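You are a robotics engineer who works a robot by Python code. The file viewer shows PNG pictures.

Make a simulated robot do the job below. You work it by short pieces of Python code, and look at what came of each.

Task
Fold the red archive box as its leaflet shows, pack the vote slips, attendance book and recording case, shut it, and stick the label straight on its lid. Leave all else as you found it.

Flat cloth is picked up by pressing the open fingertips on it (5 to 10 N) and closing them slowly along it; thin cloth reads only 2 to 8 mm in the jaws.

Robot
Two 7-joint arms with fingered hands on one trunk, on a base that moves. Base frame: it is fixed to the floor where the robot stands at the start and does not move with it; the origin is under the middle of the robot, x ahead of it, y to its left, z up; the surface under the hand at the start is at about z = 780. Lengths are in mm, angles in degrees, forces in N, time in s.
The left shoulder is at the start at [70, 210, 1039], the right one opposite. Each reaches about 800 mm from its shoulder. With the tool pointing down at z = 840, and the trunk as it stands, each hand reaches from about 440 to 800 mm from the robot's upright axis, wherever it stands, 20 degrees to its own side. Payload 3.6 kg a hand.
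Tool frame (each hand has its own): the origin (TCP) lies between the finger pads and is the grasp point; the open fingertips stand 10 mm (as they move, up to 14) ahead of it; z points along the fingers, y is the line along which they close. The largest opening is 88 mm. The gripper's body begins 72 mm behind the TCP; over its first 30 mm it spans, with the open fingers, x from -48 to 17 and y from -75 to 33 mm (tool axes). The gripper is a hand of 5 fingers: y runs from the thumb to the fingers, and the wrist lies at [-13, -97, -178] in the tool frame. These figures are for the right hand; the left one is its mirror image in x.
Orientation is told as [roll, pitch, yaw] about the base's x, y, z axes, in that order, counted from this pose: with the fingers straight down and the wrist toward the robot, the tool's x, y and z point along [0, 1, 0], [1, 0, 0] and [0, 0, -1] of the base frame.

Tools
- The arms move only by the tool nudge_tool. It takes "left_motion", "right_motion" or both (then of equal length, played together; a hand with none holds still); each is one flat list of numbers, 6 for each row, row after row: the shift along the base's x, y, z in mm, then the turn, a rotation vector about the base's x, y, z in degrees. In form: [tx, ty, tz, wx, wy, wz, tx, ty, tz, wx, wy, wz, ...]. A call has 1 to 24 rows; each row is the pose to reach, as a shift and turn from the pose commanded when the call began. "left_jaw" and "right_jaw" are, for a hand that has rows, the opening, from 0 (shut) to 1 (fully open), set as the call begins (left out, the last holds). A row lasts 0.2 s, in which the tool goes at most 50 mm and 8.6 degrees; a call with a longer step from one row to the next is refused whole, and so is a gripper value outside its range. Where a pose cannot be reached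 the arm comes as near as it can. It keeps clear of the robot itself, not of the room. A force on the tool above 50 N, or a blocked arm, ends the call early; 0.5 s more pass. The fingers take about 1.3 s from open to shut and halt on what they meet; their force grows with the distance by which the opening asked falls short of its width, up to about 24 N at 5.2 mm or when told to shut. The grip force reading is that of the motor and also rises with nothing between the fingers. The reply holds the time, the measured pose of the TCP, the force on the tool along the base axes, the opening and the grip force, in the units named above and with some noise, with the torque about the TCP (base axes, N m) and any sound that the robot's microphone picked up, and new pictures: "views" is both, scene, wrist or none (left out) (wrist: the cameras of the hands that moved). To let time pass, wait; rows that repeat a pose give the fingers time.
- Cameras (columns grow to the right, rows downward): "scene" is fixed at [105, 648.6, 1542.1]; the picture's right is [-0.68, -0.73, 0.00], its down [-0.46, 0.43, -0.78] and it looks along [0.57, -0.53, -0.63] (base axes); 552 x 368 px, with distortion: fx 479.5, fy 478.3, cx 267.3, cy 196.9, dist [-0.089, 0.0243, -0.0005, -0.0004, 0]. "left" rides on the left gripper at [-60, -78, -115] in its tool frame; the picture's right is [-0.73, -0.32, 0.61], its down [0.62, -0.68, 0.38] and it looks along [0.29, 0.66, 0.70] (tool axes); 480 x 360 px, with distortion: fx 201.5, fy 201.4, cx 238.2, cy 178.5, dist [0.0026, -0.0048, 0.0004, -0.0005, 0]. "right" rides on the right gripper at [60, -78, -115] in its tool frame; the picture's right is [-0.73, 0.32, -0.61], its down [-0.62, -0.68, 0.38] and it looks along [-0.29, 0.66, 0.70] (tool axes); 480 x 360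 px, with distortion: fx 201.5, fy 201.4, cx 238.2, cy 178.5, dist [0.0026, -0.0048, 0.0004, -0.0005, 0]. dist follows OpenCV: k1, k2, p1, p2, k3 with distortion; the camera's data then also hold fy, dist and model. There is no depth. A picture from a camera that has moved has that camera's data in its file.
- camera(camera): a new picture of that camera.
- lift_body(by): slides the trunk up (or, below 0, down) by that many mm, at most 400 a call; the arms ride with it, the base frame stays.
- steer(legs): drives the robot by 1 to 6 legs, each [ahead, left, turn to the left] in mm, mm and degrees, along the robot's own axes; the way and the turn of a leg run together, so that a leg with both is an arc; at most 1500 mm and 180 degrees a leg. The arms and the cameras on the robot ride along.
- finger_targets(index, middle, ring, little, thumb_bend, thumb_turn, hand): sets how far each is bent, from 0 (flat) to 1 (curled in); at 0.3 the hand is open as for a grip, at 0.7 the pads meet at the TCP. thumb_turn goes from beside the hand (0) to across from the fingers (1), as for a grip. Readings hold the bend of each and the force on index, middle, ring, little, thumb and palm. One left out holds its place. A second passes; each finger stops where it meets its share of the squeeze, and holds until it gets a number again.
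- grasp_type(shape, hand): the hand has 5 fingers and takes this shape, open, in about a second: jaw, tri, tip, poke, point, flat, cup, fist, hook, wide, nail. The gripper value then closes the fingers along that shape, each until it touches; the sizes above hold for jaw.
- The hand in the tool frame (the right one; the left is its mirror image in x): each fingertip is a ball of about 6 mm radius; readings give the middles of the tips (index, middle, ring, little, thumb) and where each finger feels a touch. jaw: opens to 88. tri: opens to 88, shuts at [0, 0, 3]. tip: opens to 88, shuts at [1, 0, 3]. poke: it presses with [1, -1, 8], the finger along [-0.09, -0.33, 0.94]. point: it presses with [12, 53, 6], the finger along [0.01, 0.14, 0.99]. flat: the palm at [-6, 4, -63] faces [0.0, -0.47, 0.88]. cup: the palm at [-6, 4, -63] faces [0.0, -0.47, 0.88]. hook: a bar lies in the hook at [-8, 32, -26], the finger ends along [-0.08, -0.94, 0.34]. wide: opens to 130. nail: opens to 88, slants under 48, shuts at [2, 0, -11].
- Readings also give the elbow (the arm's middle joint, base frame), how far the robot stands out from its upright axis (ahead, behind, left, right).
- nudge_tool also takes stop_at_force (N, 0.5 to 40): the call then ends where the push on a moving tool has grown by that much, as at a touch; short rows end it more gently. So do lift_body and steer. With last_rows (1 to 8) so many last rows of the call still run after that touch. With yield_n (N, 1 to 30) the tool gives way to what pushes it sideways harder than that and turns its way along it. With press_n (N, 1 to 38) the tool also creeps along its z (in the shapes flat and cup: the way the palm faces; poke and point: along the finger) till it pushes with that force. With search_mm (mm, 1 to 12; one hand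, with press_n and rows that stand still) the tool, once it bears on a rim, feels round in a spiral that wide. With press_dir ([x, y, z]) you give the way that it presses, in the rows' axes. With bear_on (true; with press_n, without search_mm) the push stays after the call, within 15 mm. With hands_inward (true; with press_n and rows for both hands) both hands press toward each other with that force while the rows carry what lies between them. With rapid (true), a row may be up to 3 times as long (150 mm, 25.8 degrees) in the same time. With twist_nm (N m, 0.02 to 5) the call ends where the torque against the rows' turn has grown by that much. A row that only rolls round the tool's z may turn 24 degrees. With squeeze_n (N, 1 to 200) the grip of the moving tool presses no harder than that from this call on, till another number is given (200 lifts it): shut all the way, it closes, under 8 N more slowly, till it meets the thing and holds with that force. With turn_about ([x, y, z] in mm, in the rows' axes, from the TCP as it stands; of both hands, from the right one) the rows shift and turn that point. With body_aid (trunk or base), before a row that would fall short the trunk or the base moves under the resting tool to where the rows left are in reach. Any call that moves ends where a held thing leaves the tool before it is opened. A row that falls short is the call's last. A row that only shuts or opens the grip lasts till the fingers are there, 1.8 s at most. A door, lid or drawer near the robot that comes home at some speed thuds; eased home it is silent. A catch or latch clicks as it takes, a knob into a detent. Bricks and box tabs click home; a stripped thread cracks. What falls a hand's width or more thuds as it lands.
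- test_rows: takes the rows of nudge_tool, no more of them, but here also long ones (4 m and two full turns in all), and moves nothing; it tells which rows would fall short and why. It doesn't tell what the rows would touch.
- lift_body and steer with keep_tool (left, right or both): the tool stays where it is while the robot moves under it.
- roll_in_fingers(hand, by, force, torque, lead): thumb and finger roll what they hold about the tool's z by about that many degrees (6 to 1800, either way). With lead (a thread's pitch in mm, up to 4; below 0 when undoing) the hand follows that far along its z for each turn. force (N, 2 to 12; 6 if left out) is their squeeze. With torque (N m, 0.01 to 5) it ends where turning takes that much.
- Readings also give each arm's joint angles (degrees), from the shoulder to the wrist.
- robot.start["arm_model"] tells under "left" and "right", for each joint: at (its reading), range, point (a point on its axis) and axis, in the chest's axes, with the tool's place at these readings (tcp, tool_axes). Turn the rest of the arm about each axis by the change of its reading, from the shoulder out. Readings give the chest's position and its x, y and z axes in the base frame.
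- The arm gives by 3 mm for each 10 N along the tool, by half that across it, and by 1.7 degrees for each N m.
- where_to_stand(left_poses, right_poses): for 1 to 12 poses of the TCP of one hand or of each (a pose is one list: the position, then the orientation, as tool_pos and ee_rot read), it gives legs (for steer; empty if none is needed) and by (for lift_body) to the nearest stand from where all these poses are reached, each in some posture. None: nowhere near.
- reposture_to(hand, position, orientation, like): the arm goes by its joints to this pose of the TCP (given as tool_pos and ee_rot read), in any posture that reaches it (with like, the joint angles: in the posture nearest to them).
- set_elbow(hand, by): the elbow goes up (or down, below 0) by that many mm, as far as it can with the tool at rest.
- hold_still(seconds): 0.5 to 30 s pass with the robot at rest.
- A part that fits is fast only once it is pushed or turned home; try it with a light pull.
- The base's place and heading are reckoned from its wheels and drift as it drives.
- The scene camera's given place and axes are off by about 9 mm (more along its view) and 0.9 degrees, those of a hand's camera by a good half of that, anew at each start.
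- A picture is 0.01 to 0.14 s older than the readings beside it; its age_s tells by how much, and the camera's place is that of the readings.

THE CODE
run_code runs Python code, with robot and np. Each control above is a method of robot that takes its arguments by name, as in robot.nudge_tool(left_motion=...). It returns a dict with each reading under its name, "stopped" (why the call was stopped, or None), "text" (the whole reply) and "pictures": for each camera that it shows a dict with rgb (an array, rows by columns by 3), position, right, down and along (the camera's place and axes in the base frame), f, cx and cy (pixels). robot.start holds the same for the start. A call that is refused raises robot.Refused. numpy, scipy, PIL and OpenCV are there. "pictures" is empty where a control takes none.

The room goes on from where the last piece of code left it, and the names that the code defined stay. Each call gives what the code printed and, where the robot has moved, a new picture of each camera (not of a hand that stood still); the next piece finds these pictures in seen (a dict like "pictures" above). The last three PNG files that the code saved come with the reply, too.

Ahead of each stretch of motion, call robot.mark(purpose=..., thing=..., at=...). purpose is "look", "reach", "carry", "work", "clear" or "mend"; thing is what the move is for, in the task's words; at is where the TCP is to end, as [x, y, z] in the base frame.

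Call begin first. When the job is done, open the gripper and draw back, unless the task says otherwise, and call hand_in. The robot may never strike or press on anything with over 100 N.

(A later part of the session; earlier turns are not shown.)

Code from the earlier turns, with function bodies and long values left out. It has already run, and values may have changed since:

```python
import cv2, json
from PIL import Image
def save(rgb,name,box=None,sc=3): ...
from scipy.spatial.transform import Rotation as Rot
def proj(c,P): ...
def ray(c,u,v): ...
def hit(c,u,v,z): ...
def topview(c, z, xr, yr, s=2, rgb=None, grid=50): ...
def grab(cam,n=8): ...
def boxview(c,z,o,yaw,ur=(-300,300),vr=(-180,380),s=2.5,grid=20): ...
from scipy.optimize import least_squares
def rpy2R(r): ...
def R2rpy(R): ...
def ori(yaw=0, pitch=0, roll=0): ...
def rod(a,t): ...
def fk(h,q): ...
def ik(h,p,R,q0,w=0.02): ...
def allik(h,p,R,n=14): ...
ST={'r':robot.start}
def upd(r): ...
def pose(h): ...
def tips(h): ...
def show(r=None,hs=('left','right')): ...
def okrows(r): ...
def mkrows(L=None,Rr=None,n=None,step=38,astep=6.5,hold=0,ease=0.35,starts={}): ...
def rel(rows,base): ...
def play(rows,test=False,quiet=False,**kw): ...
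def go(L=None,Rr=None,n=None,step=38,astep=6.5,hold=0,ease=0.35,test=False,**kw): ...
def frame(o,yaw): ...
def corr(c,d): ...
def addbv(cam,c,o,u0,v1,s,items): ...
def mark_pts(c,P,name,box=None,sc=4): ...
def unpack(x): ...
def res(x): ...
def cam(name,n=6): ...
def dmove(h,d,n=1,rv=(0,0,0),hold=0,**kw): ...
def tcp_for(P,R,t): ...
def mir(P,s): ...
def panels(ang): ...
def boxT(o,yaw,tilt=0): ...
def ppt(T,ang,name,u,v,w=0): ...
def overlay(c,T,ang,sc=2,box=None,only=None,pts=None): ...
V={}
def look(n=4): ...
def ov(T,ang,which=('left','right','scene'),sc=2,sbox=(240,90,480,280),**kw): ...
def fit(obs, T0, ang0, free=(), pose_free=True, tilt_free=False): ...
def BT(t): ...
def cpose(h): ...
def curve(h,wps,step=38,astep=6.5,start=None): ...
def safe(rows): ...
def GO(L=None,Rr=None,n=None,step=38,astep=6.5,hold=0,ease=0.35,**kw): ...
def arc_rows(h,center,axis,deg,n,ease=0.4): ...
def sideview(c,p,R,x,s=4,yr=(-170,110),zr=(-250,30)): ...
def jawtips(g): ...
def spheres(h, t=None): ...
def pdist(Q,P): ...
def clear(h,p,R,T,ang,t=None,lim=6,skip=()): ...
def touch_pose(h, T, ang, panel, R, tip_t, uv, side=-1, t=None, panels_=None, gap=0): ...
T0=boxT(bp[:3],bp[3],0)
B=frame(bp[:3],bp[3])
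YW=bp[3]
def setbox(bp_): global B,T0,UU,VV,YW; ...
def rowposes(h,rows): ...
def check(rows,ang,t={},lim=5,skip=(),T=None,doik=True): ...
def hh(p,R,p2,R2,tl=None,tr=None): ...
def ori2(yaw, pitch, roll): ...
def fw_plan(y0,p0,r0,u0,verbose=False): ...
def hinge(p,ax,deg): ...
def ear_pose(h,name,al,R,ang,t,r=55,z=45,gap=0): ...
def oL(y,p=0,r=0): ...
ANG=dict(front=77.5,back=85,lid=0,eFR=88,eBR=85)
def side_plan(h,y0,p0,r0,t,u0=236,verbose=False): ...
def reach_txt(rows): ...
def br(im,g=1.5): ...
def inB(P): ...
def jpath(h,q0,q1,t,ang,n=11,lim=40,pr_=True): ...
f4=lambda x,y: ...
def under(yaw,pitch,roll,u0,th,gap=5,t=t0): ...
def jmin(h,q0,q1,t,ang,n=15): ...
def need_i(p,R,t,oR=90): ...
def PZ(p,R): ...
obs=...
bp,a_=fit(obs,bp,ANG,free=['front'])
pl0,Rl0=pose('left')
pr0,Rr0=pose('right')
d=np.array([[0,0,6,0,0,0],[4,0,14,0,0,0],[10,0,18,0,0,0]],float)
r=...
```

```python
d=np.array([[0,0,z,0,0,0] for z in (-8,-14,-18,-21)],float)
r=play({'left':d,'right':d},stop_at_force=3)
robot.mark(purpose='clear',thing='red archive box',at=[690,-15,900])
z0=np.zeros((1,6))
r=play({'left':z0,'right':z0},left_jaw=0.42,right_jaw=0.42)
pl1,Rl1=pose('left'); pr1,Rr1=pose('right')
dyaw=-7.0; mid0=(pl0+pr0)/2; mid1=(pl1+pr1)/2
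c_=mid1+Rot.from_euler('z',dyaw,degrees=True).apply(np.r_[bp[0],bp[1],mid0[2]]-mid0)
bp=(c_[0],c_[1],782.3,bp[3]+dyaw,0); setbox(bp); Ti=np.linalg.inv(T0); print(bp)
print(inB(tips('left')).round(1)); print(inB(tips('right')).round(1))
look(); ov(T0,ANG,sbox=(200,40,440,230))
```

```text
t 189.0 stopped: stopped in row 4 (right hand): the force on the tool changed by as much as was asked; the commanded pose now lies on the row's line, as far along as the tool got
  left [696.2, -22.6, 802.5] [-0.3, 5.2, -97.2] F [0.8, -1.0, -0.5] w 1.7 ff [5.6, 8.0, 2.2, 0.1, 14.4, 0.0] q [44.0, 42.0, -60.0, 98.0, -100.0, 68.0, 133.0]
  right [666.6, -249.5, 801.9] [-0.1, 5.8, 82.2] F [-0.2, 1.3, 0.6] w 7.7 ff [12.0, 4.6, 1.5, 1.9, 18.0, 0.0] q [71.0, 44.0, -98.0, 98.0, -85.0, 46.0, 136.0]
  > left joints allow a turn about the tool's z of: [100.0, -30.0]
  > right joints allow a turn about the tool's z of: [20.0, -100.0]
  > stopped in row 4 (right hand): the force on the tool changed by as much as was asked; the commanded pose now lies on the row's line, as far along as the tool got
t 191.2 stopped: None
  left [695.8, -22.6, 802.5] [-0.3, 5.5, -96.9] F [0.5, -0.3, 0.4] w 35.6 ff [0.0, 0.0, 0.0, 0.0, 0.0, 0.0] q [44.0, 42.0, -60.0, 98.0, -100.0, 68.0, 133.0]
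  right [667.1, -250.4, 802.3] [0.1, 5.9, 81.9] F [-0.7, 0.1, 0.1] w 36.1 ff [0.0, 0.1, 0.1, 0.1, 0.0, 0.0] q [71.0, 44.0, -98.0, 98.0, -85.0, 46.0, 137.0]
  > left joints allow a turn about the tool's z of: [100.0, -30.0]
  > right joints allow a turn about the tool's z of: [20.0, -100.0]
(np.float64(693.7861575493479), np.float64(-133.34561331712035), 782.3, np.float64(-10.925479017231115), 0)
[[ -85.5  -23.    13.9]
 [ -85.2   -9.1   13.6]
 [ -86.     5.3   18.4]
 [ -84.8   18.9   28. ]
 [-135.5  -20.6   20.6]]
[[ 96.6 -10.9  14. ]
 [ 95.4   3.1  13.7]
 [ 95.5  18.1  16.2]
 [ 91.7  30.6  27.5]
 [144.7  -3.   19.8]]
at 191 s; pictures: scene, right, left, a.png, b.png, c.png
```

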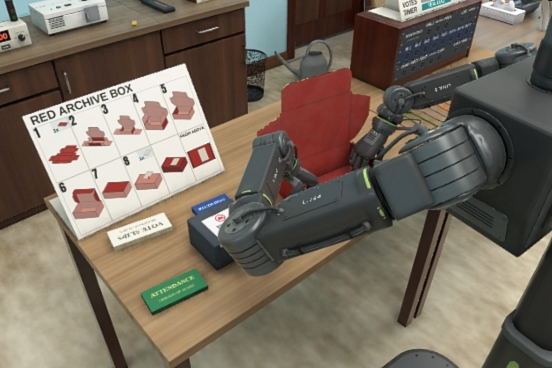

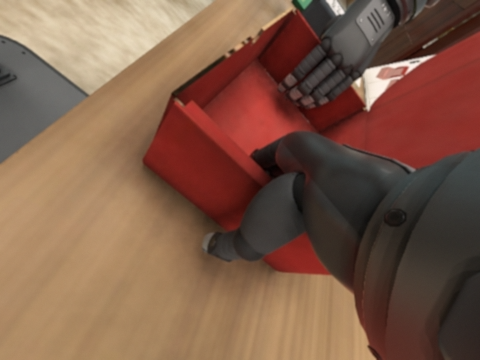

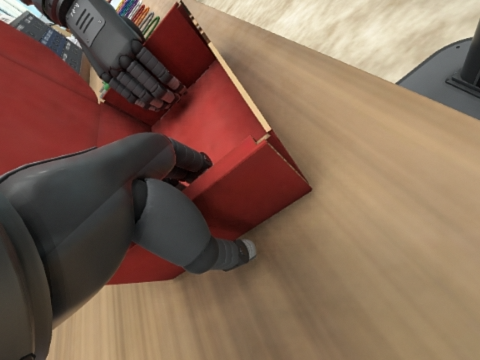

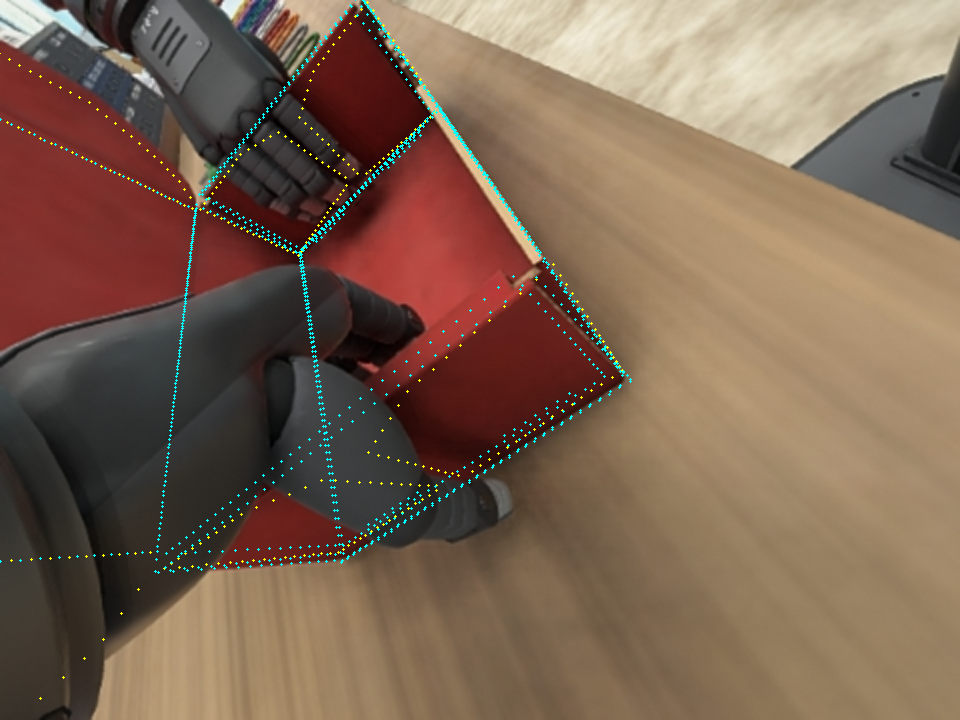

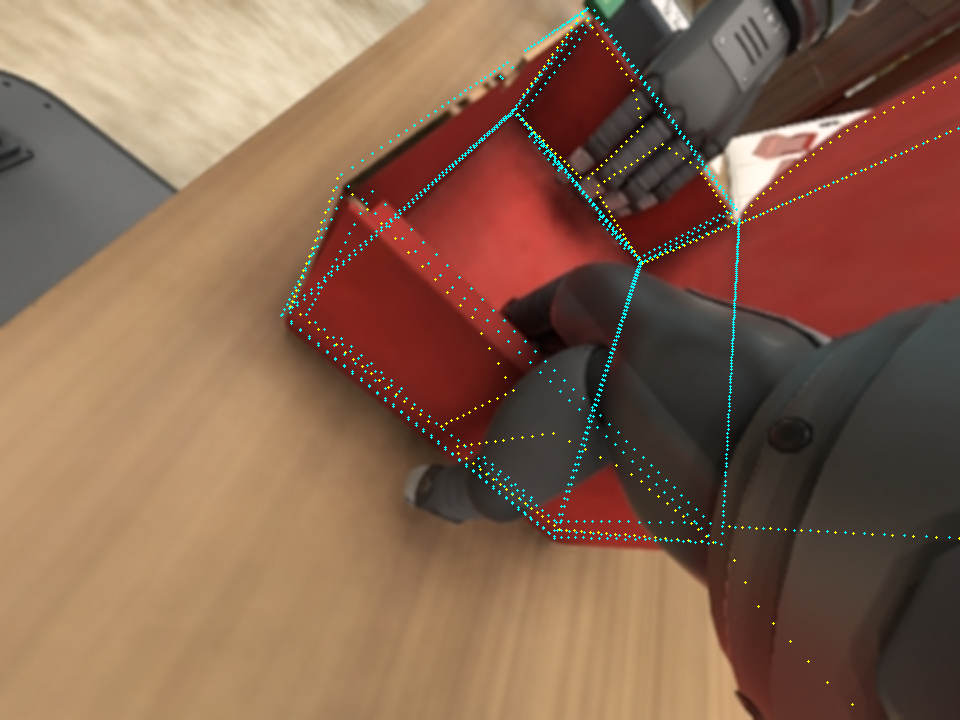

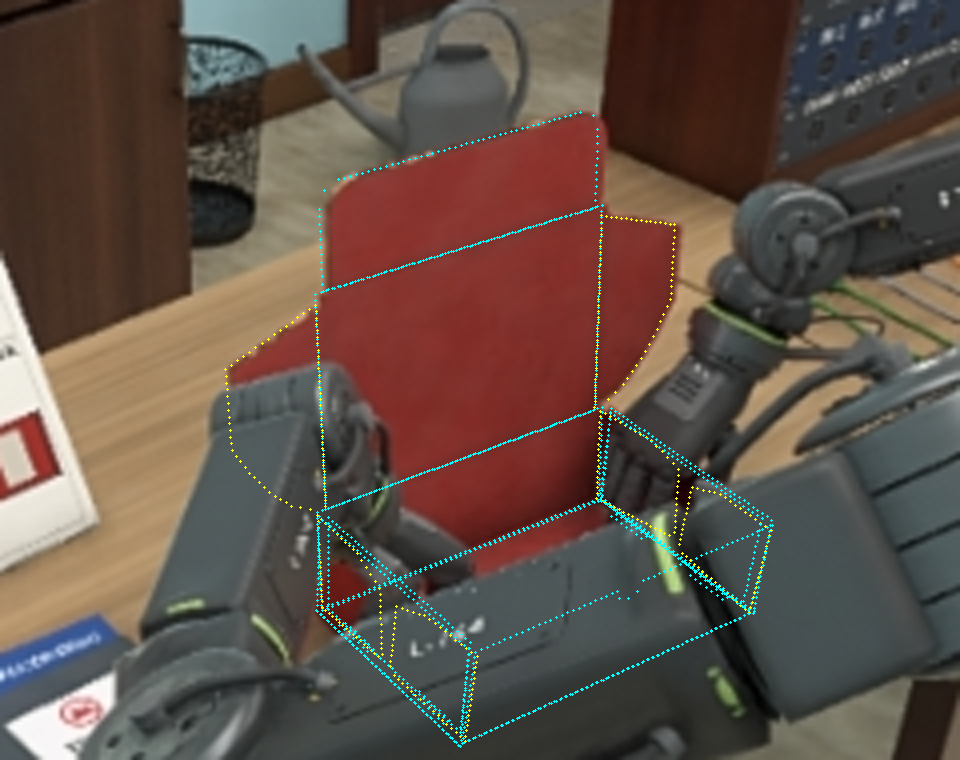

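```python
cs=V['scene']; g5=lambda x,y:(90+x/5-0.4,180+y/5-0.4)
def icorner(P,sx,sy,sz):
    x,y,yaw,L,Wd,H=P; a=np.radians(yaw)
    return np.array([x+np.cos(a)*sx*Wd/2-np.sin(a)*sy*L/2,y+np.sin(a)*sx*Wd/2+np.cos(a)*sy*L/2,780.5+sz*H])
def ifit(obs,P0,w=(0,0,0,0,0,0)):
    f=lambda P:np.r_[np.concatenate([proj(c,icorner(P,*k))[0]-px for c,k,px in obs]),(P-np.array(P0))*(np.array(w)+1e-3)]
    s=least_squares(f,np.array(P0,float)); print(s.x.round(1),'rms',np.sqrt(np.mean(s.fun[:2*len(obs)]**2)).round(2)); return s.x
IT={}
IT['slips']=ifit([(cs,(1,1,1),g5(85,260)),(cs,(1,-1,1),g5(370,162)),(cs,(-1,-1,1),g5(410,230)),(cs,(-1,1,1),g5(120,336)),(cs,(-1,1,0),g5(124,358)),(cs,(-1,-1,0),g5(412,252))],(900,308,-12,135,55,20))
IT['book']=ifit([(cs,(1,1,1),g5(257,567)),(cs,(1,-1,1),g5(527,442)),(cs,(-1,-1,1),g5(591,524)),(cs,(-1,1,1),g5(313,660)),(cs,(-1,1,0),g5(315,676)),(cs,(-1,-1,0),g5(591,541))],(695,352,-9,120,55,12))
IT['case']=ifit([(cs,(1,1,1),g5(508,135)),(cs,(1,-1,1),g5(677,68)),(cs,(1,1,0),g5(510,152))],(848,130,-7,92,55,15),w=(0,0,0,0,1,0))
IT['disp']=ifit([(cs,(1,1,1),g5(487,200)),(cs,(1,-1,1),g5(708,95)),(cs,(-1,-1,1),g5(848,215)),(cs,(-1,1,1),g5(628,335)),(cs,(1,1,0),g5(502,316)),(cs,(-1,1,0),g5(640,450)),(cs,(-1,-1,0),g5(849,329))],(735,200,-4,115,105,70))
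print([hit(cs,*g5(*p),780.5+IT['disp'][5]+1).round(1) for p in [(556,197),(697,136),(858,271),(712,355)]])
def iclear(h,p,R,t,lim=10,skip=()):
    S,N=spheres(h,t); Wp=p+S[:,:3]@R.T; out=[]
    for k,P in IT.items():
        if k in skip: continue
        a=np.radians(P[2]); d=Wp-[P[0],P[1],780.5+P[5]/2]; q=np.abs(np.c_[d[:,0]*np.cos(a)+d[:,1]*np.sin(a),-d[:,0]*np.sin(a)+d[:,1]*np.cos(a),d[:,2]])-[P[4]/2,P[3]/2,P[5]/2]
        dd=np.linalg.norm(np.maximum(q,0),axis=1)+np.minimum(q.max(1),0)-S[:,3]; i=dd.argmin()
        if dd[i]<lim: out.append(f'{k}:{N[i]}{dd[i]:+.0f}')
    return out
CH=np.array(ST['r']['chest position']); CA=np.array(ST['r']['chest axes']).T
def ikw(h,p,R,q0,w=0.02,dz=0): return ik(h,CA.T@(np.asarray(p)-CH-[0,0,dz]),CA.T@R,np.array(q0,float),w=w)
def fkw(h,q,dz=0):
    p,R,_=fk(h,q); return CA@p+CH+[0,0,dz],CA@R
print(fkw('left',np.array(ST['r']['left_joint angles']))[0],pose('left')[0])
```

```text
[903.7 309.6 -13.2 139.   56.1  13.9] rms 0.23
[701.  352.1  -9.  123.3  55.4  10.2] rms 0.15
[853.7 129.6  -9.6  95.2  55.   10.9] rms 0.01
[739.8 188.2  -4.  116.4 106.8  69.4] rms 0.31
[array([777.9, 219.8, 850.9]), array([767.6, 148.5, 850.9]), array([652.8, 156. , 850.9]), array([656.8, 232.7, 850.9])]
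[695.48972157 -21.53471199 804.24281885] [695.8 -22.6 802.5]
at 191 s; pictures: none, as the robot has not moved
```

```python
ql=np.array(ST['r']['left_joint angles']); tO=jawtips(0.42)
P=IT['slips']; Rs=ori(P[2],0); gs=np.array([P[0],P[1],793.5])-Rs@[3,0,0]
for dz in (0,-50,-80):
    q,e,mg=ikw('left',gs,Rs,[70,40,-90,60,70,-55,30],dz=dz); print(dz,q.round(),round(e,1),round(mg))
stL=(np.array([690,45,935.]),ori(-80,0)); qs,e,mg=ikw('left',*stL,ql,w=0.3); print(qs.round(),e,mg)
for like in ([70,40,-80,75,80,-50,15],[50,30,-60,75,60,-55,15]):
  endL=(gs+[-35,-10,150],ori(P[2]-3,0)); qe,e,mg=ikw('left',*endL,like,w=0.5); print(qe.round(),e,mg)
  for s in np.linspace(0,1,11):
    p,R=fkw('left',qs+(qe-qs)*s); print('  ',p.round(),np.round(R2rpy(R)),clear('left',p,R,T0,ANG,t=tO,lim=40),iclear('left',p,R,tO,lim=40))
```

```text
0 [ 51.  50. -54.  47.  82. -41. -21.] 0.0 40
-50 [ 58.  56. -63.  55.  84. -43. -14.] 0.0 38
-80 [ 63.  59. -68.  59.  86. -45. -11.] 0.0 36
[ 59.  65. -64. 116. -85.  60. 150.] 0.05709675297118772 21.248400443436857
[ 72.  70. -75.  76.  87. -50.  -4.] 0.03794607073867553 30.91662838275618
   [690.  45. 935.] [ -0.  -0. -80.] [] []
   [707.  15. 967.] [  0. -16. -83.] [] []
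   [7.420e+02 1.000e+00 1.007e+03] [  4. -31. -81.] [] []
   [ 792.   10. 1045.] [  9. -43. -75.] ['tuck:iT+38@(-137,349,28)'] []
   [ 848.   42. 1071.] [ 11. -50. -63.] [] []
   [ 899.   95. 1079.] [ 11. -52. -48.] [] []
   [ 933.  157. 1066.] [  9. -48. -32.] [] []
   [ 946.  218. 1036.] [  8. -39. -20.] [] []
   [935. 264. 999.] [  8. -26. -13.] [] []
   [906. 291. 965.] [  6. -12. -12.] [] []
   [868. 297. 943.] [  0.   0. -16.] [] []
[ 55.  66. -50.  76.  78. -58.  -5.] 0.04833639627518526 23.483440845592227
   [690.  45. 935.] [ -0.  -0. -80.] [] []
   [713.  13. 972.] [  2. -17. -83.] [] []
   [ 753.   -0. 1018.] [  7. -33. -81.] [] []
   [ 805.   12. 1062.] [ 13. -46. -75.] [] []
   [ 862.   51. 1092.] [ 17. -54. -64.] [] []
   [ 912.  108. 1101.] [ 15. -56. -46.] [] []
   [ 944.  174. 1086.] [ 11. -52. -28.] [] []
   [ 954.  234. 1052.] [  9. -42. -16.] [] []
   [ 940.  277. 1009.] [  8. -28.  -9.] [] []
   [909. 298. 969.] [  6. -13. -10.] [] []
   [868. 297. 943.] [  0.  -0. -16.] [] []
at 191 s; pictures: none, as the robot has not moved
```

```python
bl,brr=hit(cs,75.5,239,781),hit(cs,227,170,781); print(bl.round(),brr.round())
e1=(brr-bl)/np.linalg.norm(brr-bl); n1=np.array([-e1[1],e1[0],0]); n1*=np.sign(n1[0])
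f=lambda x:np.r_[proj(cs,bl+n1*x[0]+[0,0,x[1]])[0]-(20,116),proj(cs,brr+n1*x[0]+[0,0,x[1]])[0]-(184,63)]
s=least_squares(f,[80,280]); print(s.x.round(),s.fun.round(1)); LF=(bl,e1,(n1*s.x[0]+[0,0,s.x[1]])/np.hypot(*s.x),np.linalg.norm(brr-bl),np.hypot(*s.x))
def lclear(h,p,R,t):
    S,N=spheres(h,t); Wp=p+S[:,:3]@R.T-LF[0]; a=np.clip(Wp@LF[1],0,LF[3]); b=np.clip(Wp@LF[2],0,LF[4])
    return round(float((np.linalg.norm(Wp-a[:,None]*LF[1]-b[:,None]*LF[2],axis=1)-S[:,3]).min()))
print('at grasp',lclear('left',gs,Rs,jawtips(0.85)))
for stL in [(np.array([670,90,935.]),ori(-76,0)),(np.array([660,120,935.]),ori(-72,0))]:
  qs,e,mg=ikw('left',*stL,ql,w=0.3); print(qs.round(),round(e,1),round(mg), reach_txt(mkrows(L=[(pl1+[0,0,85],Rl1),stL])))
  endL=(gs+[-45,-12,130],ori(P[2]-3,0)); qe,e,mg=ikw('left',*endL,[68,65,-72,78,85,-50,-4],w=0.5); print(qe.round(),round(e,1),round(mg))
  for s in np.linspace(0,1,9):
    p,R=fkw('left',qs+(qe-qs)*s); print('  ',p.round(),np.round(R2rpy(R)),clear('left',p,R,T0,ANG,t=tO,lim=60),iclear('left',p,R,tO,lim=60),lclear('left',p,R,tO))
```

```text
[989. 432. 781.] [959.   1. 781.]
[170. 252.] [-1.1 -0.2  0.6  0.6]
at grasp 27
[ 51.  75. -58. 121. -83.  57. 149.] 0.1 23 every row is in reach
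[ 67.  71. -72.  79.  85. -48.  -2.] 0.0 33
   [670.  90. 935.] [ -0.  -0. -76.] [] [] 295
   [700.  53. 974.] [  1. -19. -78.] [] [] 296
   [ 753.   45. 1020.] [  6. -36. -74.] [] [] 284
   [ 819.   71. 1054.] [ 10. -47. -62.] [] [] 253
   [ 880.  128. 1063.] [ 10. -50. -45.] [] [] 213
   [ 917.  196. 1042.] [  8. -44. -27.] [] [] 174
   [ 923.  256. 1000.] [  7. -32. -15.] [] [] 145
   [899. 291. 954.] [  6. -15. -12.] [] [] 136
   [858. 295. 923.] [ -0.   0. -16.] [] [] 147
[ 47.  82. -56. 123. -80.  53. 147.] 0.1 21 every row is in reach
[ 67.  71. -72.  79.  85. -48.  -2.] 0.0 33
   [660. 120. 935.] [ -0.  -0. -72.] [] [] 304
   [697.  84. 973.] [  1. -19. -73.] [] [] 299
   [ 754.   78. 1017.] [  6. -35. -68.] [] [] 282
   [ 819.  105. 1049.] [ 10. -46. -57.] [] [] 252
   [ 876.  159. 1056.] [ 10. -48. -41.] [] [] 214
   [ 910.  222. 1035.] [  8. -43. -24.] [] [] 177
   [915. 273. 995.] [  8. -30. -14.] [] [] 149
   [894. 298. 952.] [  6. -15. -11.] [] [] 139
   [858. 295. 923.] [ -0.   0. -16.] [] [] 147
at 191 s; pictures: scene
```

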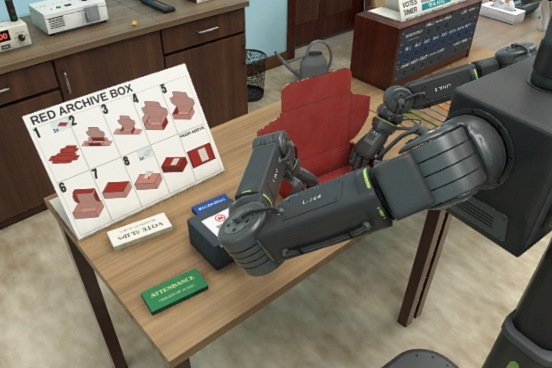

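```python
stL=(np.array([665,100,935.]),ori(-74,0)); wR=(B(262,10,150),ori(YW+92,28))
rows=mkrows(L=[(pl1+[0,0,40],Rl1),(pl1+[0,0,84],Rl1),stL],Rr=[(pr1+[0,0,40],Rr1),(pr1+[0,0,84],Rr1),wR],step=42)
check(rows,ANG,t={'left':jawtips(0.6),'right':tO},lim=8)
for p,R in rowposes('left',rows): print(iclear('left',p,R,jawtips(.85),lim=40),end='')
robot.mark(purpose='clear',thing='red archive box',at=stL[0].round().tolist())
r=play(safe(rows),left_jaw=0.85)
ql=np.array(r['left_joint angles']); CH=np.array(r['chest position']); CA=np.array(r['chest axes']).T
endL=(gs+[-45,-12,120],ori(P[2]-3,0)); qe,e,mg=ikw('left',*endL,[68,65,-72,78,85,-50,-4],w=0.5)
bad=[]
for s in np.linspace(0,1,13):
    p,R=fkw('left',ql+(qe-ql)*s); bad+=clear('left',p,R,T0,ANG,t=jawtips(.85),lim=40)+iclear('left',p,R,jawtips(.85),lim=40)
print(bad)
if not bad and not r['stopped']:
    robot.mark(purpose='reach',thing='vote slips',at=gs.round().tolist())
    r=upd(robot.reposture_to(hand='left',position=endL[0].round(1).tolist(),orientation=np.round(R2rpy(endL[1]),1).tolist(),like=qe.round(1).tolist())); show(r)
```

```text
hand-hand min 120
9 rows; every row is in reach
left fingertips at the last pose, as now bent (base frame): [[668.0, 77.0, 932.0], [681.0, 80.0, 932.0], [695.0, 83.0, 936.0], [707.0, 86.0, 946.0], [659.0, 126.0, 934.0]]
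right fingertips at the last pose, as now bent (base frame): [[652.0, -370.0, 941.0], [666.0, -372.0, 940.0], [680.0, -376.0, 943.0], [692.0, -381.0, 953.0], [651.0, -414.0, 918.0]]
[][][][][][][][][]t 193.7 stopped: None
  left [665.6, 101.5, 934.7] [-0.2, -0.4, -74.0] F [-0.3, 0.3, -0.3] w 74.7 ff [0.0, 0.0, 0.1, 0.0, 0.1, 0.0] q [51.0, 79.0, -59.0, 122.0, -82.0, 55.0, 149.0]
  right [654.8, -392.2, 931.3] [-0.4, -28.2, 81.0] F [-0.2, 0.3, -0.2] w 36.1 ff [0.1, 0.1, 0.0, 0.0, 0.1, 0.0] q [61.0, 70.0, -76.0, 89.0, -32.0, 66.0, 86.0]
  > left joints allow a turn about the tool's z of: [100.0, -10.0]
  > right joints allow a turn about the tool's z of: [50.0, -20.0]
[]
t 196.9 stopped: None
  left [858.2, 295.9, 914.4] [-0.2, -0.1, -16.1] F [-0.1, 1.2, 0.1] w 74.7 ff [0.1, 0.0, 0.0, 0.1, 0.0, 0.0] q [64.0, 71.0, -69.0, 79.0, 84.0, -48.0, -2.0]
  right [653.6, -392.4, 931.5] [-0.3, -28.1, 81.1] F [-0.8, -0.4, 0.5] w 36.1 ff [0.0, 0.0, 0.0, 0.0, 0.1, 0.0] q [62.0, 70.0, -76.0, 90.0, -31.0, 66.0, 86.0]
at 197 s; pictures: scene, right, left
```

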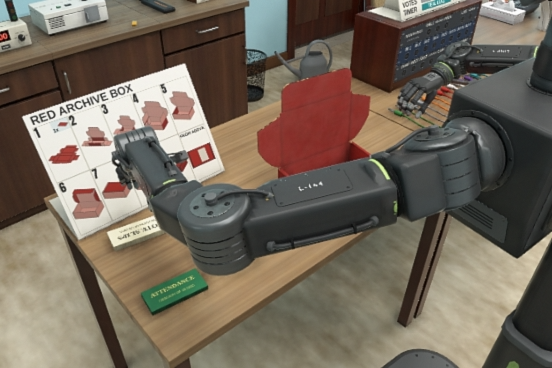

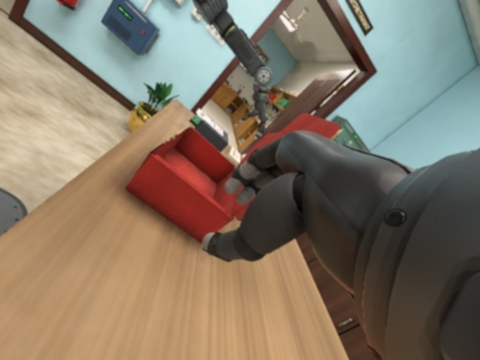

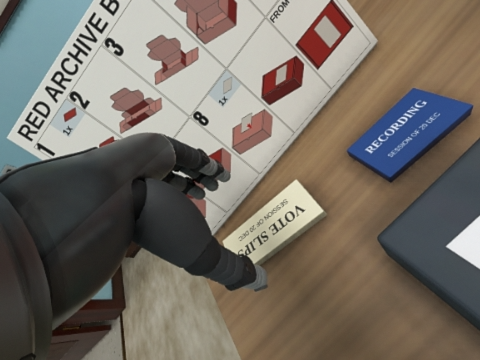

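```python
look(10); cl=V['left']; LV1=cl
def ipts(P): return np.array([icorner(P,a,b,c) for a in (1,-1) for b in (1,-1) for c in (0,1)])
box=(210,70,480,330); im=cv2.resize(cl['rgb'][box[1]:box[3],box[0]:box[2]],None,fx=4,fy=4,interpolation=cv2.INTER_CUBIC)
for k in IT:
    for u,v in proj(cl,ipts(IT[k])): cv2.drawMarker(im,(int((u+.5-box[0])*4),int((v+.5-box[1])*4)),(0,255,0),cv2.MARKER_CROSS,8,1)
Image.fromarray(im).save('a.png')
# rectify the leaflet
s=2.2; A_l,B_l=np.meshgrid(np.arange(0,440,1/s),np.arange(300,0,-1/s))
Pw=LF[0]+A_l.ravel()[:,None]*LF[1]+B_l.ravel()[:,None]*LF[2]; uv=proj(cl,Pw).astype(np.float32)
Image.fromarray(cv2.remap(cl['rgb'],uv[:,0].reshape(A_l.shape),uv[:,1].reshape(A_l.shape),cv2.INTER_CUBIC)).save('b.png')
```

```text
at 197 s; pictures: a.png, b.png
```

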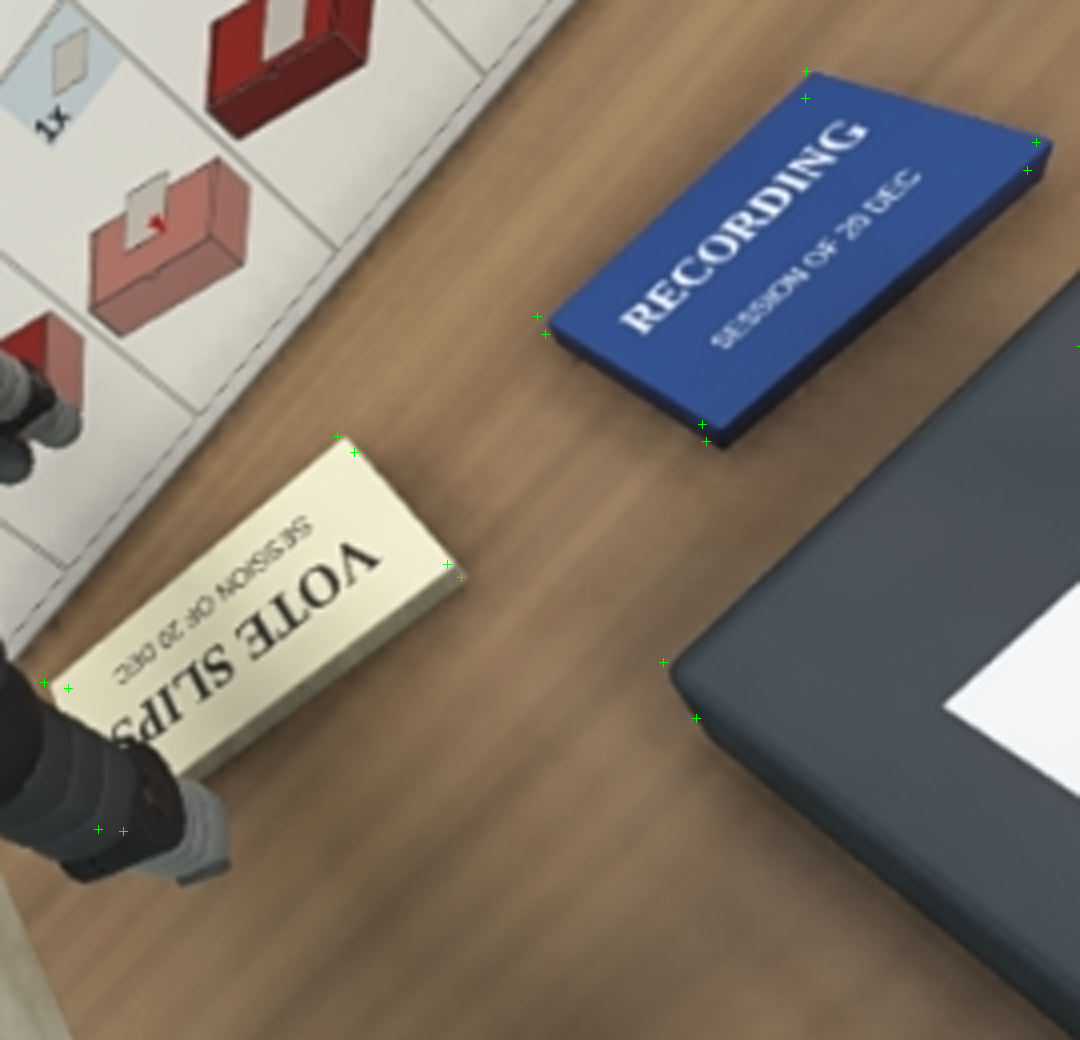

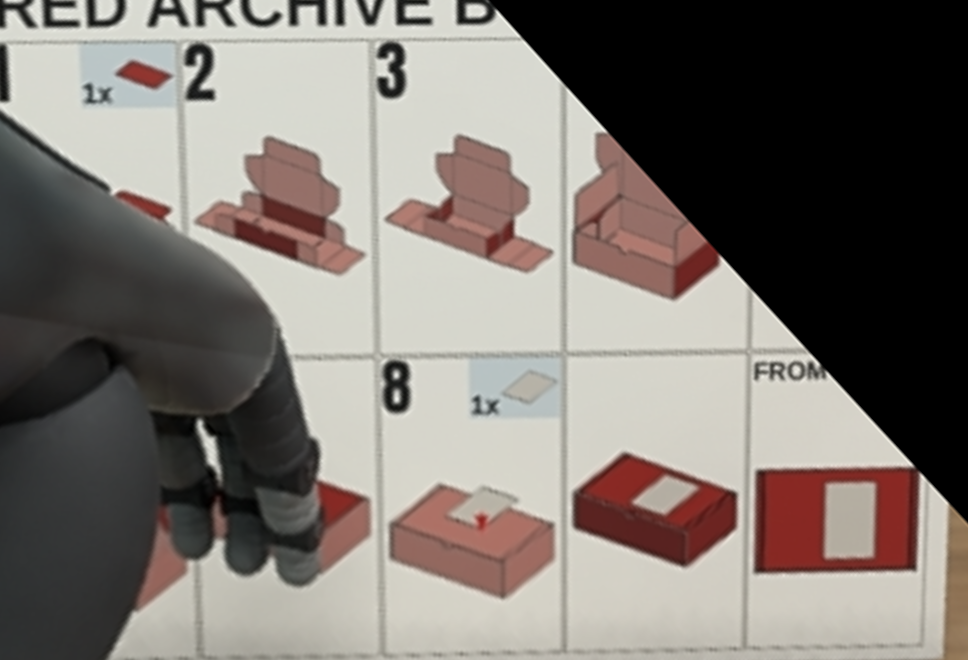

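```python
g4=lambda x,y:(210+x/4-0.375,70+y/4-0.375)
IT['slips']=ifit([(cl,(1,-1,1),g4(346,437)),(cl,(-1,-1,1),g4(455,565)),(cl,(-1,-1,0),g4(467,578)),(cl,(1,1,1),g4(50,688))],IT['slips'],w=(0,0,0,.3,.3,.5))
IT['case']=ifit([(cl,(1,1,1),g4(548,325)),(cl,(1,-1,1),g4(813,72)),(cl,(-1,-1,1),g4(1053,143)),(cl,(-1,1,1),g4(720,431)),(cl,(-1,1,0),g4(724,450)),(cl,(-1,-1,0),g4(1043,176)),(cl,(1,1,0),g4(556,342))],IT['case'])
IT['book'][:2]+=[-2.5,-2.5]; IT['disp'][:2]+=[-2.5,-2.5]
P=IT['slips']; Rs=ori(P[2],0); gs=np.array([P[0],P[1],794.0])-Rs@[4,0,0]
print(ST['r']['left_fingertips'])
rows=mkrows(L=[(gs+[-6,0,55],Rs),(gs+[0,0,10],Rs)],step=36)
for p,R in rowposes('left',rows): print(p.round(),iclear('left',p,R,jawtips(.85),lim=12),lclear('left',p,R,jawtips(.85)))
robot.mark(purpose='reach',thing='vote slips',at=gs.round().tolist())
r=play(safe(rows))
r=dmove('left',gs-cpose('left')[0],n=2,stop_at_force=3)
print(tips('left').round(1))
```

```text
[901.2 308.9 -12.9 139.1  55.1  13.5] rms 0.24
[849.9 130.5  -8.6  94.7  55.   12.3] rms 0.21
[[-4.9, 43.1, 4.4], [9.1, 44.0, 3.0], [22.5, 42.9, -0.3], [35.5, 42.9, -12.9], [-0.7, -43.5, 3.0]]
[875. 301. 893.] [] 104
[890. 305. 863.] [] 75
[898. 305. 830.] [] 50
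[900. 305. 804.] ['slips:iT+10'] 34
t 198.3 stopped: None
  left [900.7, 304.6, 803.3] [0.1, 0.1, -12.9] F [0.6, -1.3, -1.0] w 74.7 ff [0.1, 0.0, 0.0, 0.0, 0.0, 0.0] q [57.0, 54.0, -68.0, 52.0, 88.0, -38.0, -16.0]
  > left joints allow a turn about the tool's z of: [20.0, 0.0]
t 199.2 stopped: None
  left [901.5, 303.7, 792.6] [0.1, 0.1, -12.9] F [0.2, 0.7, -0.5] w 74.7 ff [0.0, 0.0, 0.0, 0.1, 0.1, 0.1] q [56.0, 53.0, -67.0, 50.0, 89.0, -37.0, -17.0]
  > left joints allow a turn about the tool's z of: [20.0, 0.0]
[[942.4 289.3 788.1]
 [946.4 302.8 789.5]
 [948.3 316.1 792.9]
 [951.3 328.7 805.5]
 [858.9 312.7 789.7]]
at 199 s; pictures: scene, left
```

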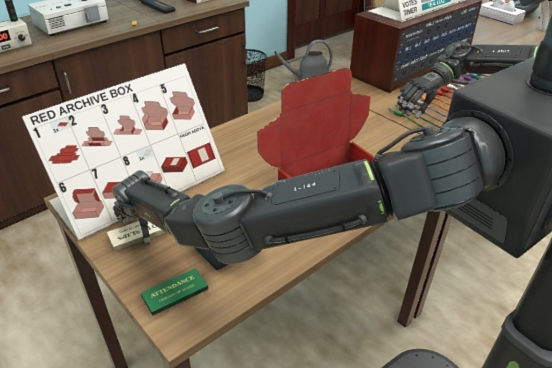

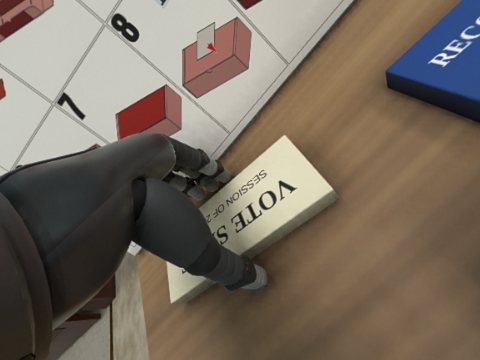

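```python
r=dmove('left',[0,0,0],n=1,left_jaw=0.0,squeeze_n=12)
print(tips('left').round(1)); print(r['left_touch'])
```

```text
t 201.5 stopped: None
  left [901.5, 305.3, 794.0] [0.2, 0.1, -12.9] F [-0.3, -0.1, -0.3] w 49.9 ff [6.6, 4.2, 1.2, 0.0, 12.0, 0.0] q [56.0, 53.0, -67.0, 51.0, 88.0, -37.0, -17.0]
  > left joints allow a turn about the tool's z of: [20.0, 0.0]
[[930.5 293.9 790.9]
 [933.5 307.2 791.4]
 [936.7 321.9 794.3]
 [935.6 334.8 804.3]
 [869.1 311.8 791.8]]
[[-5.3, 27.5, 3.2], [9.6, 26.5, 2.4], [22.2, 25.9, -0.5], None, [-1.3, -28.5, 3.1]]
at 201 s; pictures: scene, left
```

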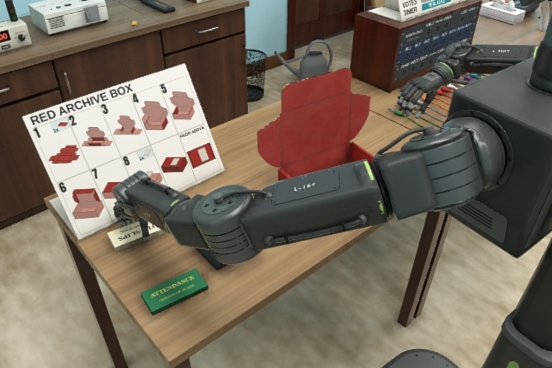

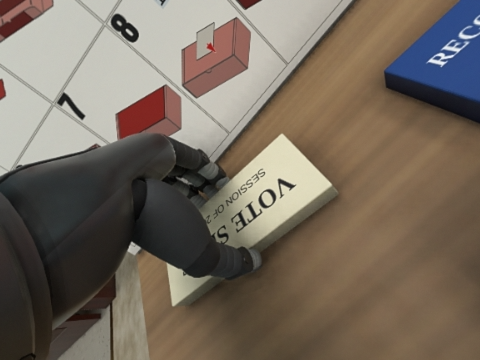

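```python
def held_clear(rows,L,Wd,below,off=4):
    g=np.array([[off+a*L/2,b*Wd/2,below] for a in np.linspace(-1,1,9) for b in (-1,0,1)]); worst={}
    for i,(p,R) in enumerate(rowposes('left',rows)):
        Wp=p+g@R.T
        for k,(M,Pn) in panels(ANG).items():
            if k.startswith('slot') or k=='base': continue
            Q=(np.linalg.inv(T0@M)@np.c_[Wp,np.ones(len(Wp))].T).T[:,:3]; d=pdist(Q,Pn).min()
            if d<25: worst[k]=min(worst.get(k,99),round(d))
        D=IT['disp']; m=(np.abs(Wp[:,0]-D[0])<90)&(np.abs(Wp[:,1]-D[1])<70)
        if m.any(): worst['disp']=min(worst.get('disp',999),round(Wp[m,2].min()-852))
    return worst
Rb=ori(YW,0); tH=np.array(ST['r']['left_fingertips'])*[-1,1,1]
p0=cpose('left')[0]
path=[(p0+[-3,0,40],Rs),(np.array([850,280,900.]),Rs),(B(-270,8,126),Rb),(B(-70,-2,120),Rb),(B(4,-2,88),Rb),(B(4,-2,24),Rb)]
rows=mkrows(L=path,step=40); check(rows,ANG,t={'left':tH},lim=14); print(held_clear(rows,139,56,13.5),len(rows['left']))
print([iclear('left',p,R,tH,lim=25,skip=('slips',)) for p,R in rowposes('left',rows)])
```

```text
18 rows; every row is in reach
left fingertips at the last pose, as now bent (base frame): [[719.0, -149.0, 803.0], [721.0, -135.0, 803.0], [724.0, -120.0, 806.0], [722.0, -108.0, 816.0], [657.0, -133.0, 803.0]]
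{'disp': 34} 18
[[], [], [], [], [], [], [], [], [], [], [], [], [], [], [], [], [], []]
at 201 s; pictures: scene
```

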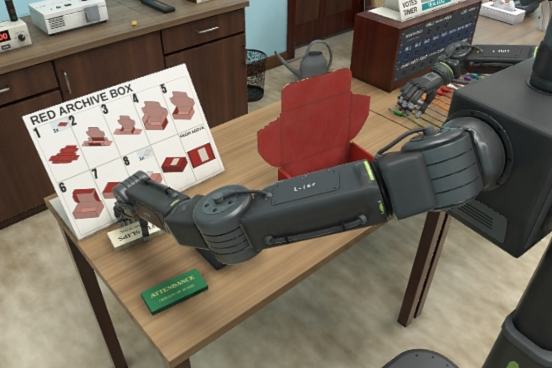

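```python
robot.mark(purpose='carry',thing='vote slips',at=B(4,-2,13.5).round().tolist())
r=GO(L=path[:2],step=36)
```

```text
t 202.8 stopped: None
  left [848.6, 277.8, 899.0] [0.2, 0.0, -12.8] F [-0.3, 0.0, -1.3] w 48.6 ff [5.7, 4.3, 1.7, 0.1, 11.8, 0.0] q [61.0, 71.0, -69.0, 85.0, 76.0, -46.0, 10.0]
  > left joints allow a turn about the tool's z of: [60.0, -60.0]
at 203 s; pictures: scene, left
```

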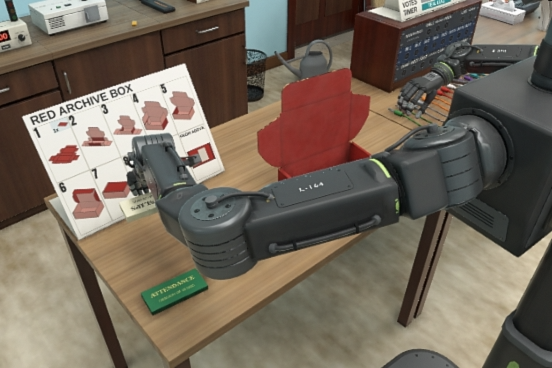

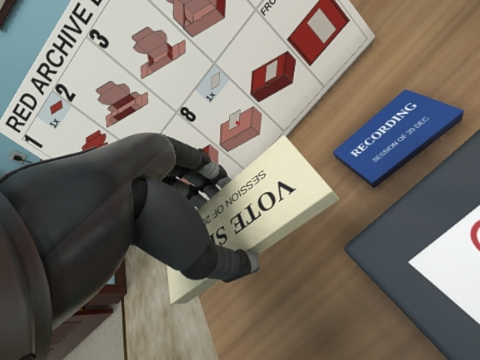

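```python
LV2=cam('left',8)
rows=mkrows(L=path[2:],step=40); check(rows,ANG,t={'left':tH},lim=14); print(held_clear(rows,139,56,13.5))
r=play(safe(rows))
if not r['stopped']:
    r=dmove('left',[0,0,-14],n=3,stop_at_force=2.5)
print(inB(pose('left')[0]).round(1))
```

```text
14 rows; every row is in reach
left fingertips at the last pose, as now bent (base frame): [[719.0, -147.0, 804.0], [722.0, -133.0, 804.0], [726.0, -119.0, 807.0], [723.0, -105.0, 817.0], [659.0, -128.0, 805.0]]
{'disp': 36}
t 207.2 stopped: None
  left [690.2, -135.8, 807.7] [-0.2, 0.3, -11.1] F [0.1, -1.2, -1.3] w 48.8 ff [5.8, 3.9, 1.9, 0.0, 11.7, 0.1] q [81.0, 20.0, -116.0, 109.0, 32.0, -71.0, 106.0]
  > left joints allow a turn about the tool's z of: [70.0, -110.0]
t 208.7 stopped: stopped in row 3 (left hand): the force on the tool changed by as much as was asked; the commanded pose now lies on the row's line, as far along as the tool got
  left [690.7, -137.1, 795.7] [-0.1, 0.0, -11.2] F [0.0, 1.0, -0.8] w 48.8 ff [5.9, 3.8, 1.7, 0.0, 11.8, 0.1] q [80.0, 20.0, -116.0, 108.0, 30.0, -71.0, 106.0]
  > left joints allow a turn about the tool's z of: [70.0, -110.0]
  > stopped in row 3 (left hand): the force on the tool changed by as much as was asked; the commanded pose now lies on the row's line, as far along as the tool got
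[[ 4.3 -2.3 13.4]]
at 209 s; pictures: scene, left
```

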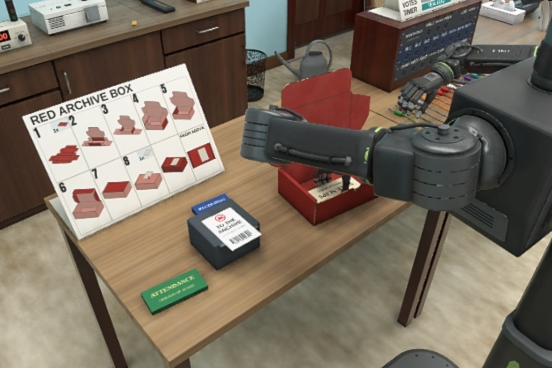

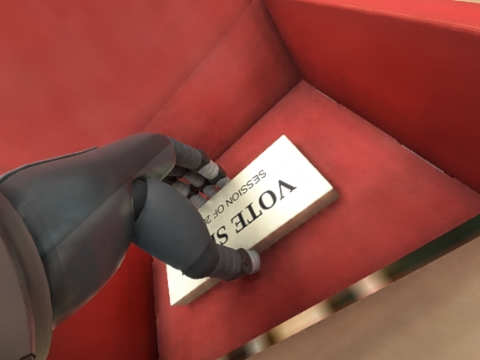

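```python
print(ST['r']['left_elbow'])
P=IT['book']; Rk=ori(P[2],0); gk=np.array([P[0],P[1],792.5])-Rk@[4,0,0]; tP=jawtips(.85)
robot.mark(purpose='clear',thing='vote slips',at=B(4,-2,100).round().tolist())
r=dmove('left',[0,0,0],n=1,left_jaw=0.85)
path=[(B(4,-2,60),Rb),(B(-12,-2,102),Rb),(B(-110,-10,116),Rb),(np.array([700,200,900.]),Rk),(gk+[0,-22,85],Rk),(gk+[0,0,40],Rk)]
rows=mkrows(L=path,step=42); check(rows,ANG,t={'left':tP},lim=12)
ic=sum([iclear('left',p,R,tP,lim=22,skip=('slips',)) for p,R in rowposes('left',rows)],[]); print(ic)
if not ic:
    robot.mark(purpose='reach',thing='attendance book',at=gk.round().tolist())
    r=play(safe(rows))
    cl=cam('left',8); LV3=cl; im=cv2.resize(cl['rgb'],None,fx=2,fy=2,interpolation=cv2.INTER_CUBIC)
    for u,v in proj(cl,ipts(IT['book'])): cv2.drawMarker(im,(int((u+.5)*2),int((v+.5)*2)),(255,0,0),cv2.MARKER_CROSS,8,1)
    Image.fromarray(im).save('a.png')
```

```text
[622.8, 157.2, 1104.9]
t 210.0 stopped: None
  left [690.7, -137.3, 795.7] [-0.1, 0.0, -11.2] F [0.3, -0.1, 0.2] w 74.8 ff [0.0, 0.0, 0.0, 0.1, 0.1, 0.0] q [80.0, 20.0, -116.0, 108.0, 30.0, -71.0, 106.0]
  > left joints allow a turn about the tool's z of: [70.0, -110.0]
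15 rows; every row is in reach
left fingertips at the last pose, as now bent (base frame): [[740.0, 336.0, 829.0], [742.0, 349.0, 829.0], [744.0, 363.0, 832.0], [743.0, 376.0, 844.0], [653.0, 354.0, 830.0]]
[]
t 214.3 stopped: None
  left [698.9, 347.6, 832.0] [-0.4, 0.1, -9.2] F [-0.9, -0.1, 0.4] w 74.9 ff [0.0, 0.0, 0.0, 0.0, 0.0, 0.1] q [94.0, 97.0, -124.0, 104.0, 71.0, -25.0, 16.0]
  > left joints allow a turn about the tool's z of: [0.0, 0.0]
at 214 s; pictures: scene, left, a.png
```

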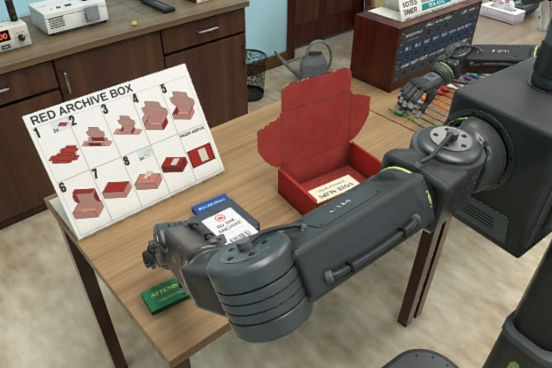

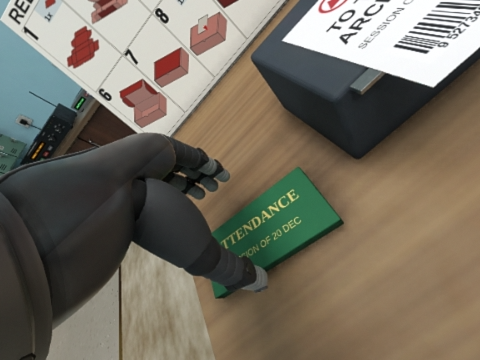

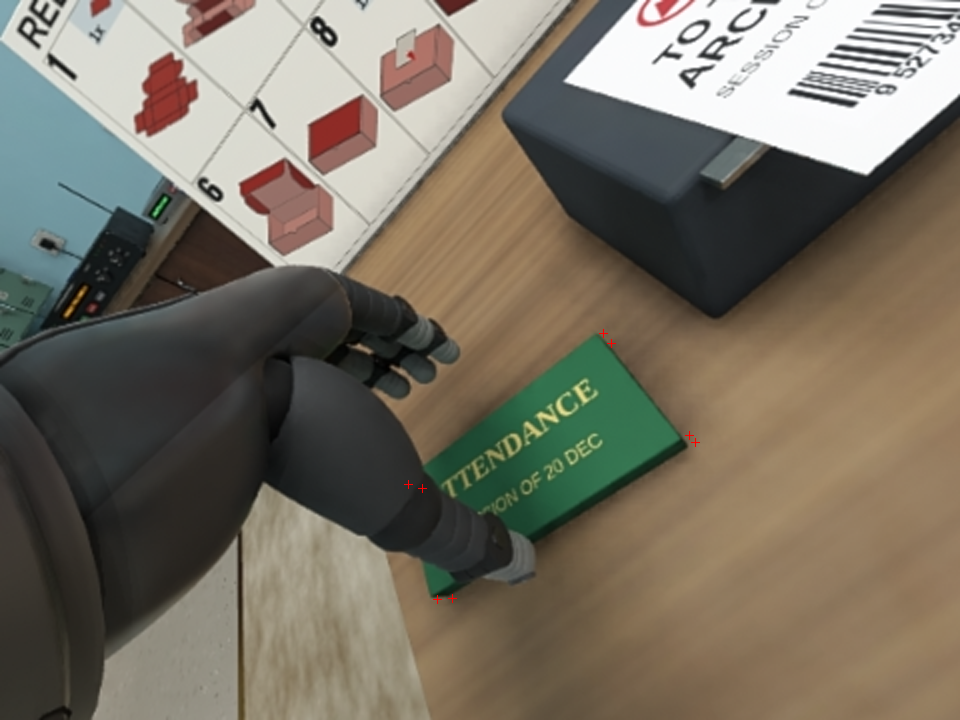

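```python
IT['book']=ifit([(cl,(1,-1,1),(299,167)),(cl,(-1,-1,1),(341,218.5)),(cl,(-1,-1,0),(344,222.5)),(cl,(-1,1,1),(215.5,298))],IT['book'],w=(0,0,0.3,.5,.5,1))
P=IT['book']; Rk=ori(P[2],0); gk=np.array([P[0],P[1],792.2])-Rk@[4,0,0]
r=GO(L=[(gk+[0,0,8],Rk)],n=2)
r=dmove('left',gk-cpose('left')[0],n=2,stop_at_force=3)
r=dmove('left',[0,0,0],n=1,left_jaw=0.0,squeeze_n=12)
print(tips('left').round(1)); print(r['left_touch']); zb=pose('left')[0][2]-780.5
if 45<r['left_gripper_width']<56:
    robot.mark(purpose='carry',thing='attendance book',at=B(4,-2,26).round().tolist())
    p0=cpose('left')[0]; r=GO(L=[(p0+[0,0,50],Rk),(p0+[0,-10,104],Rk)],step=36)
```

```text
[700.2 351.5  -9.7 123.5  55.7  10.4] rms 0.16
t 215.3 stopped: None
  left [698.4, 347.5, 800.1] [0.1, -0.1, -9.8] F [0.3, 1.1, -0.4] w 74.9 ff [0.1, 0.1, 0.0, 0.1, 0.1, 0.1] q [91.0, 93.0, -128.0, 101.0, 65.0, -18.0, 23.0]
  > left joints allow a turn about the tool's z of: [0.0, 0.0]
t 216.2 stopped: None
  left [700.6, 347.7, 792.9] [0.0, 0.0, -9.7] F [0.0, 0.2, -0.1] w 74.9 ff [0.0, 0.1, 0.0, 0.1, 0.0, 0.0] q [90.0, 91.0, -128.0, 100.0, 63.0, -16.0, 26.0]
  > left joints allow a turn about the tool's z of: [0.0, 0.0]
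t 218.1 stopped: None
  left [700.7, 347.6, 793.0] [0.1, -0.1, -9.8] F [0.0, 0.1, -0.1] w 52.3 ff [5.7, 3.9, 1.8, 0.0, 11.1, 0.0] q [90.0, 91.0, -128.0, 100.0, 63.0, -16.0, 26.0]
  > left joints allow a turn about the tool's z of: [0.0, 0.0]
[[731.3 337.5 789.6]
 [733.4 351.3 790.6]
 [736.2 365.2 793.2]
 [735.4 376.6 803.5]
 [667.8 352.3 789.8]]
[[-5.4, 29.7, 2.8], [9.5, 27.6, 2.6], [22.7, 27.6, -0.2], None, [-0.4, -29.1, 2.8]]
t 219.3 stopped: None
  left [701.2, 335.8, 896.6] [0.1, -0.1, -9.8] F [-0.5, -0.3, -1.2] w 52.5 ff [5.7, 3.8, 2.0, 0.0, 11.4, 0.0] q [95.0, 102.0, -112.0, 111.0, 74.0, -38.0, 14.0]
  > left joints allow a turn about the tool's z of: [90.0, -60.0]
at 219 s; pictures: scene, left
```

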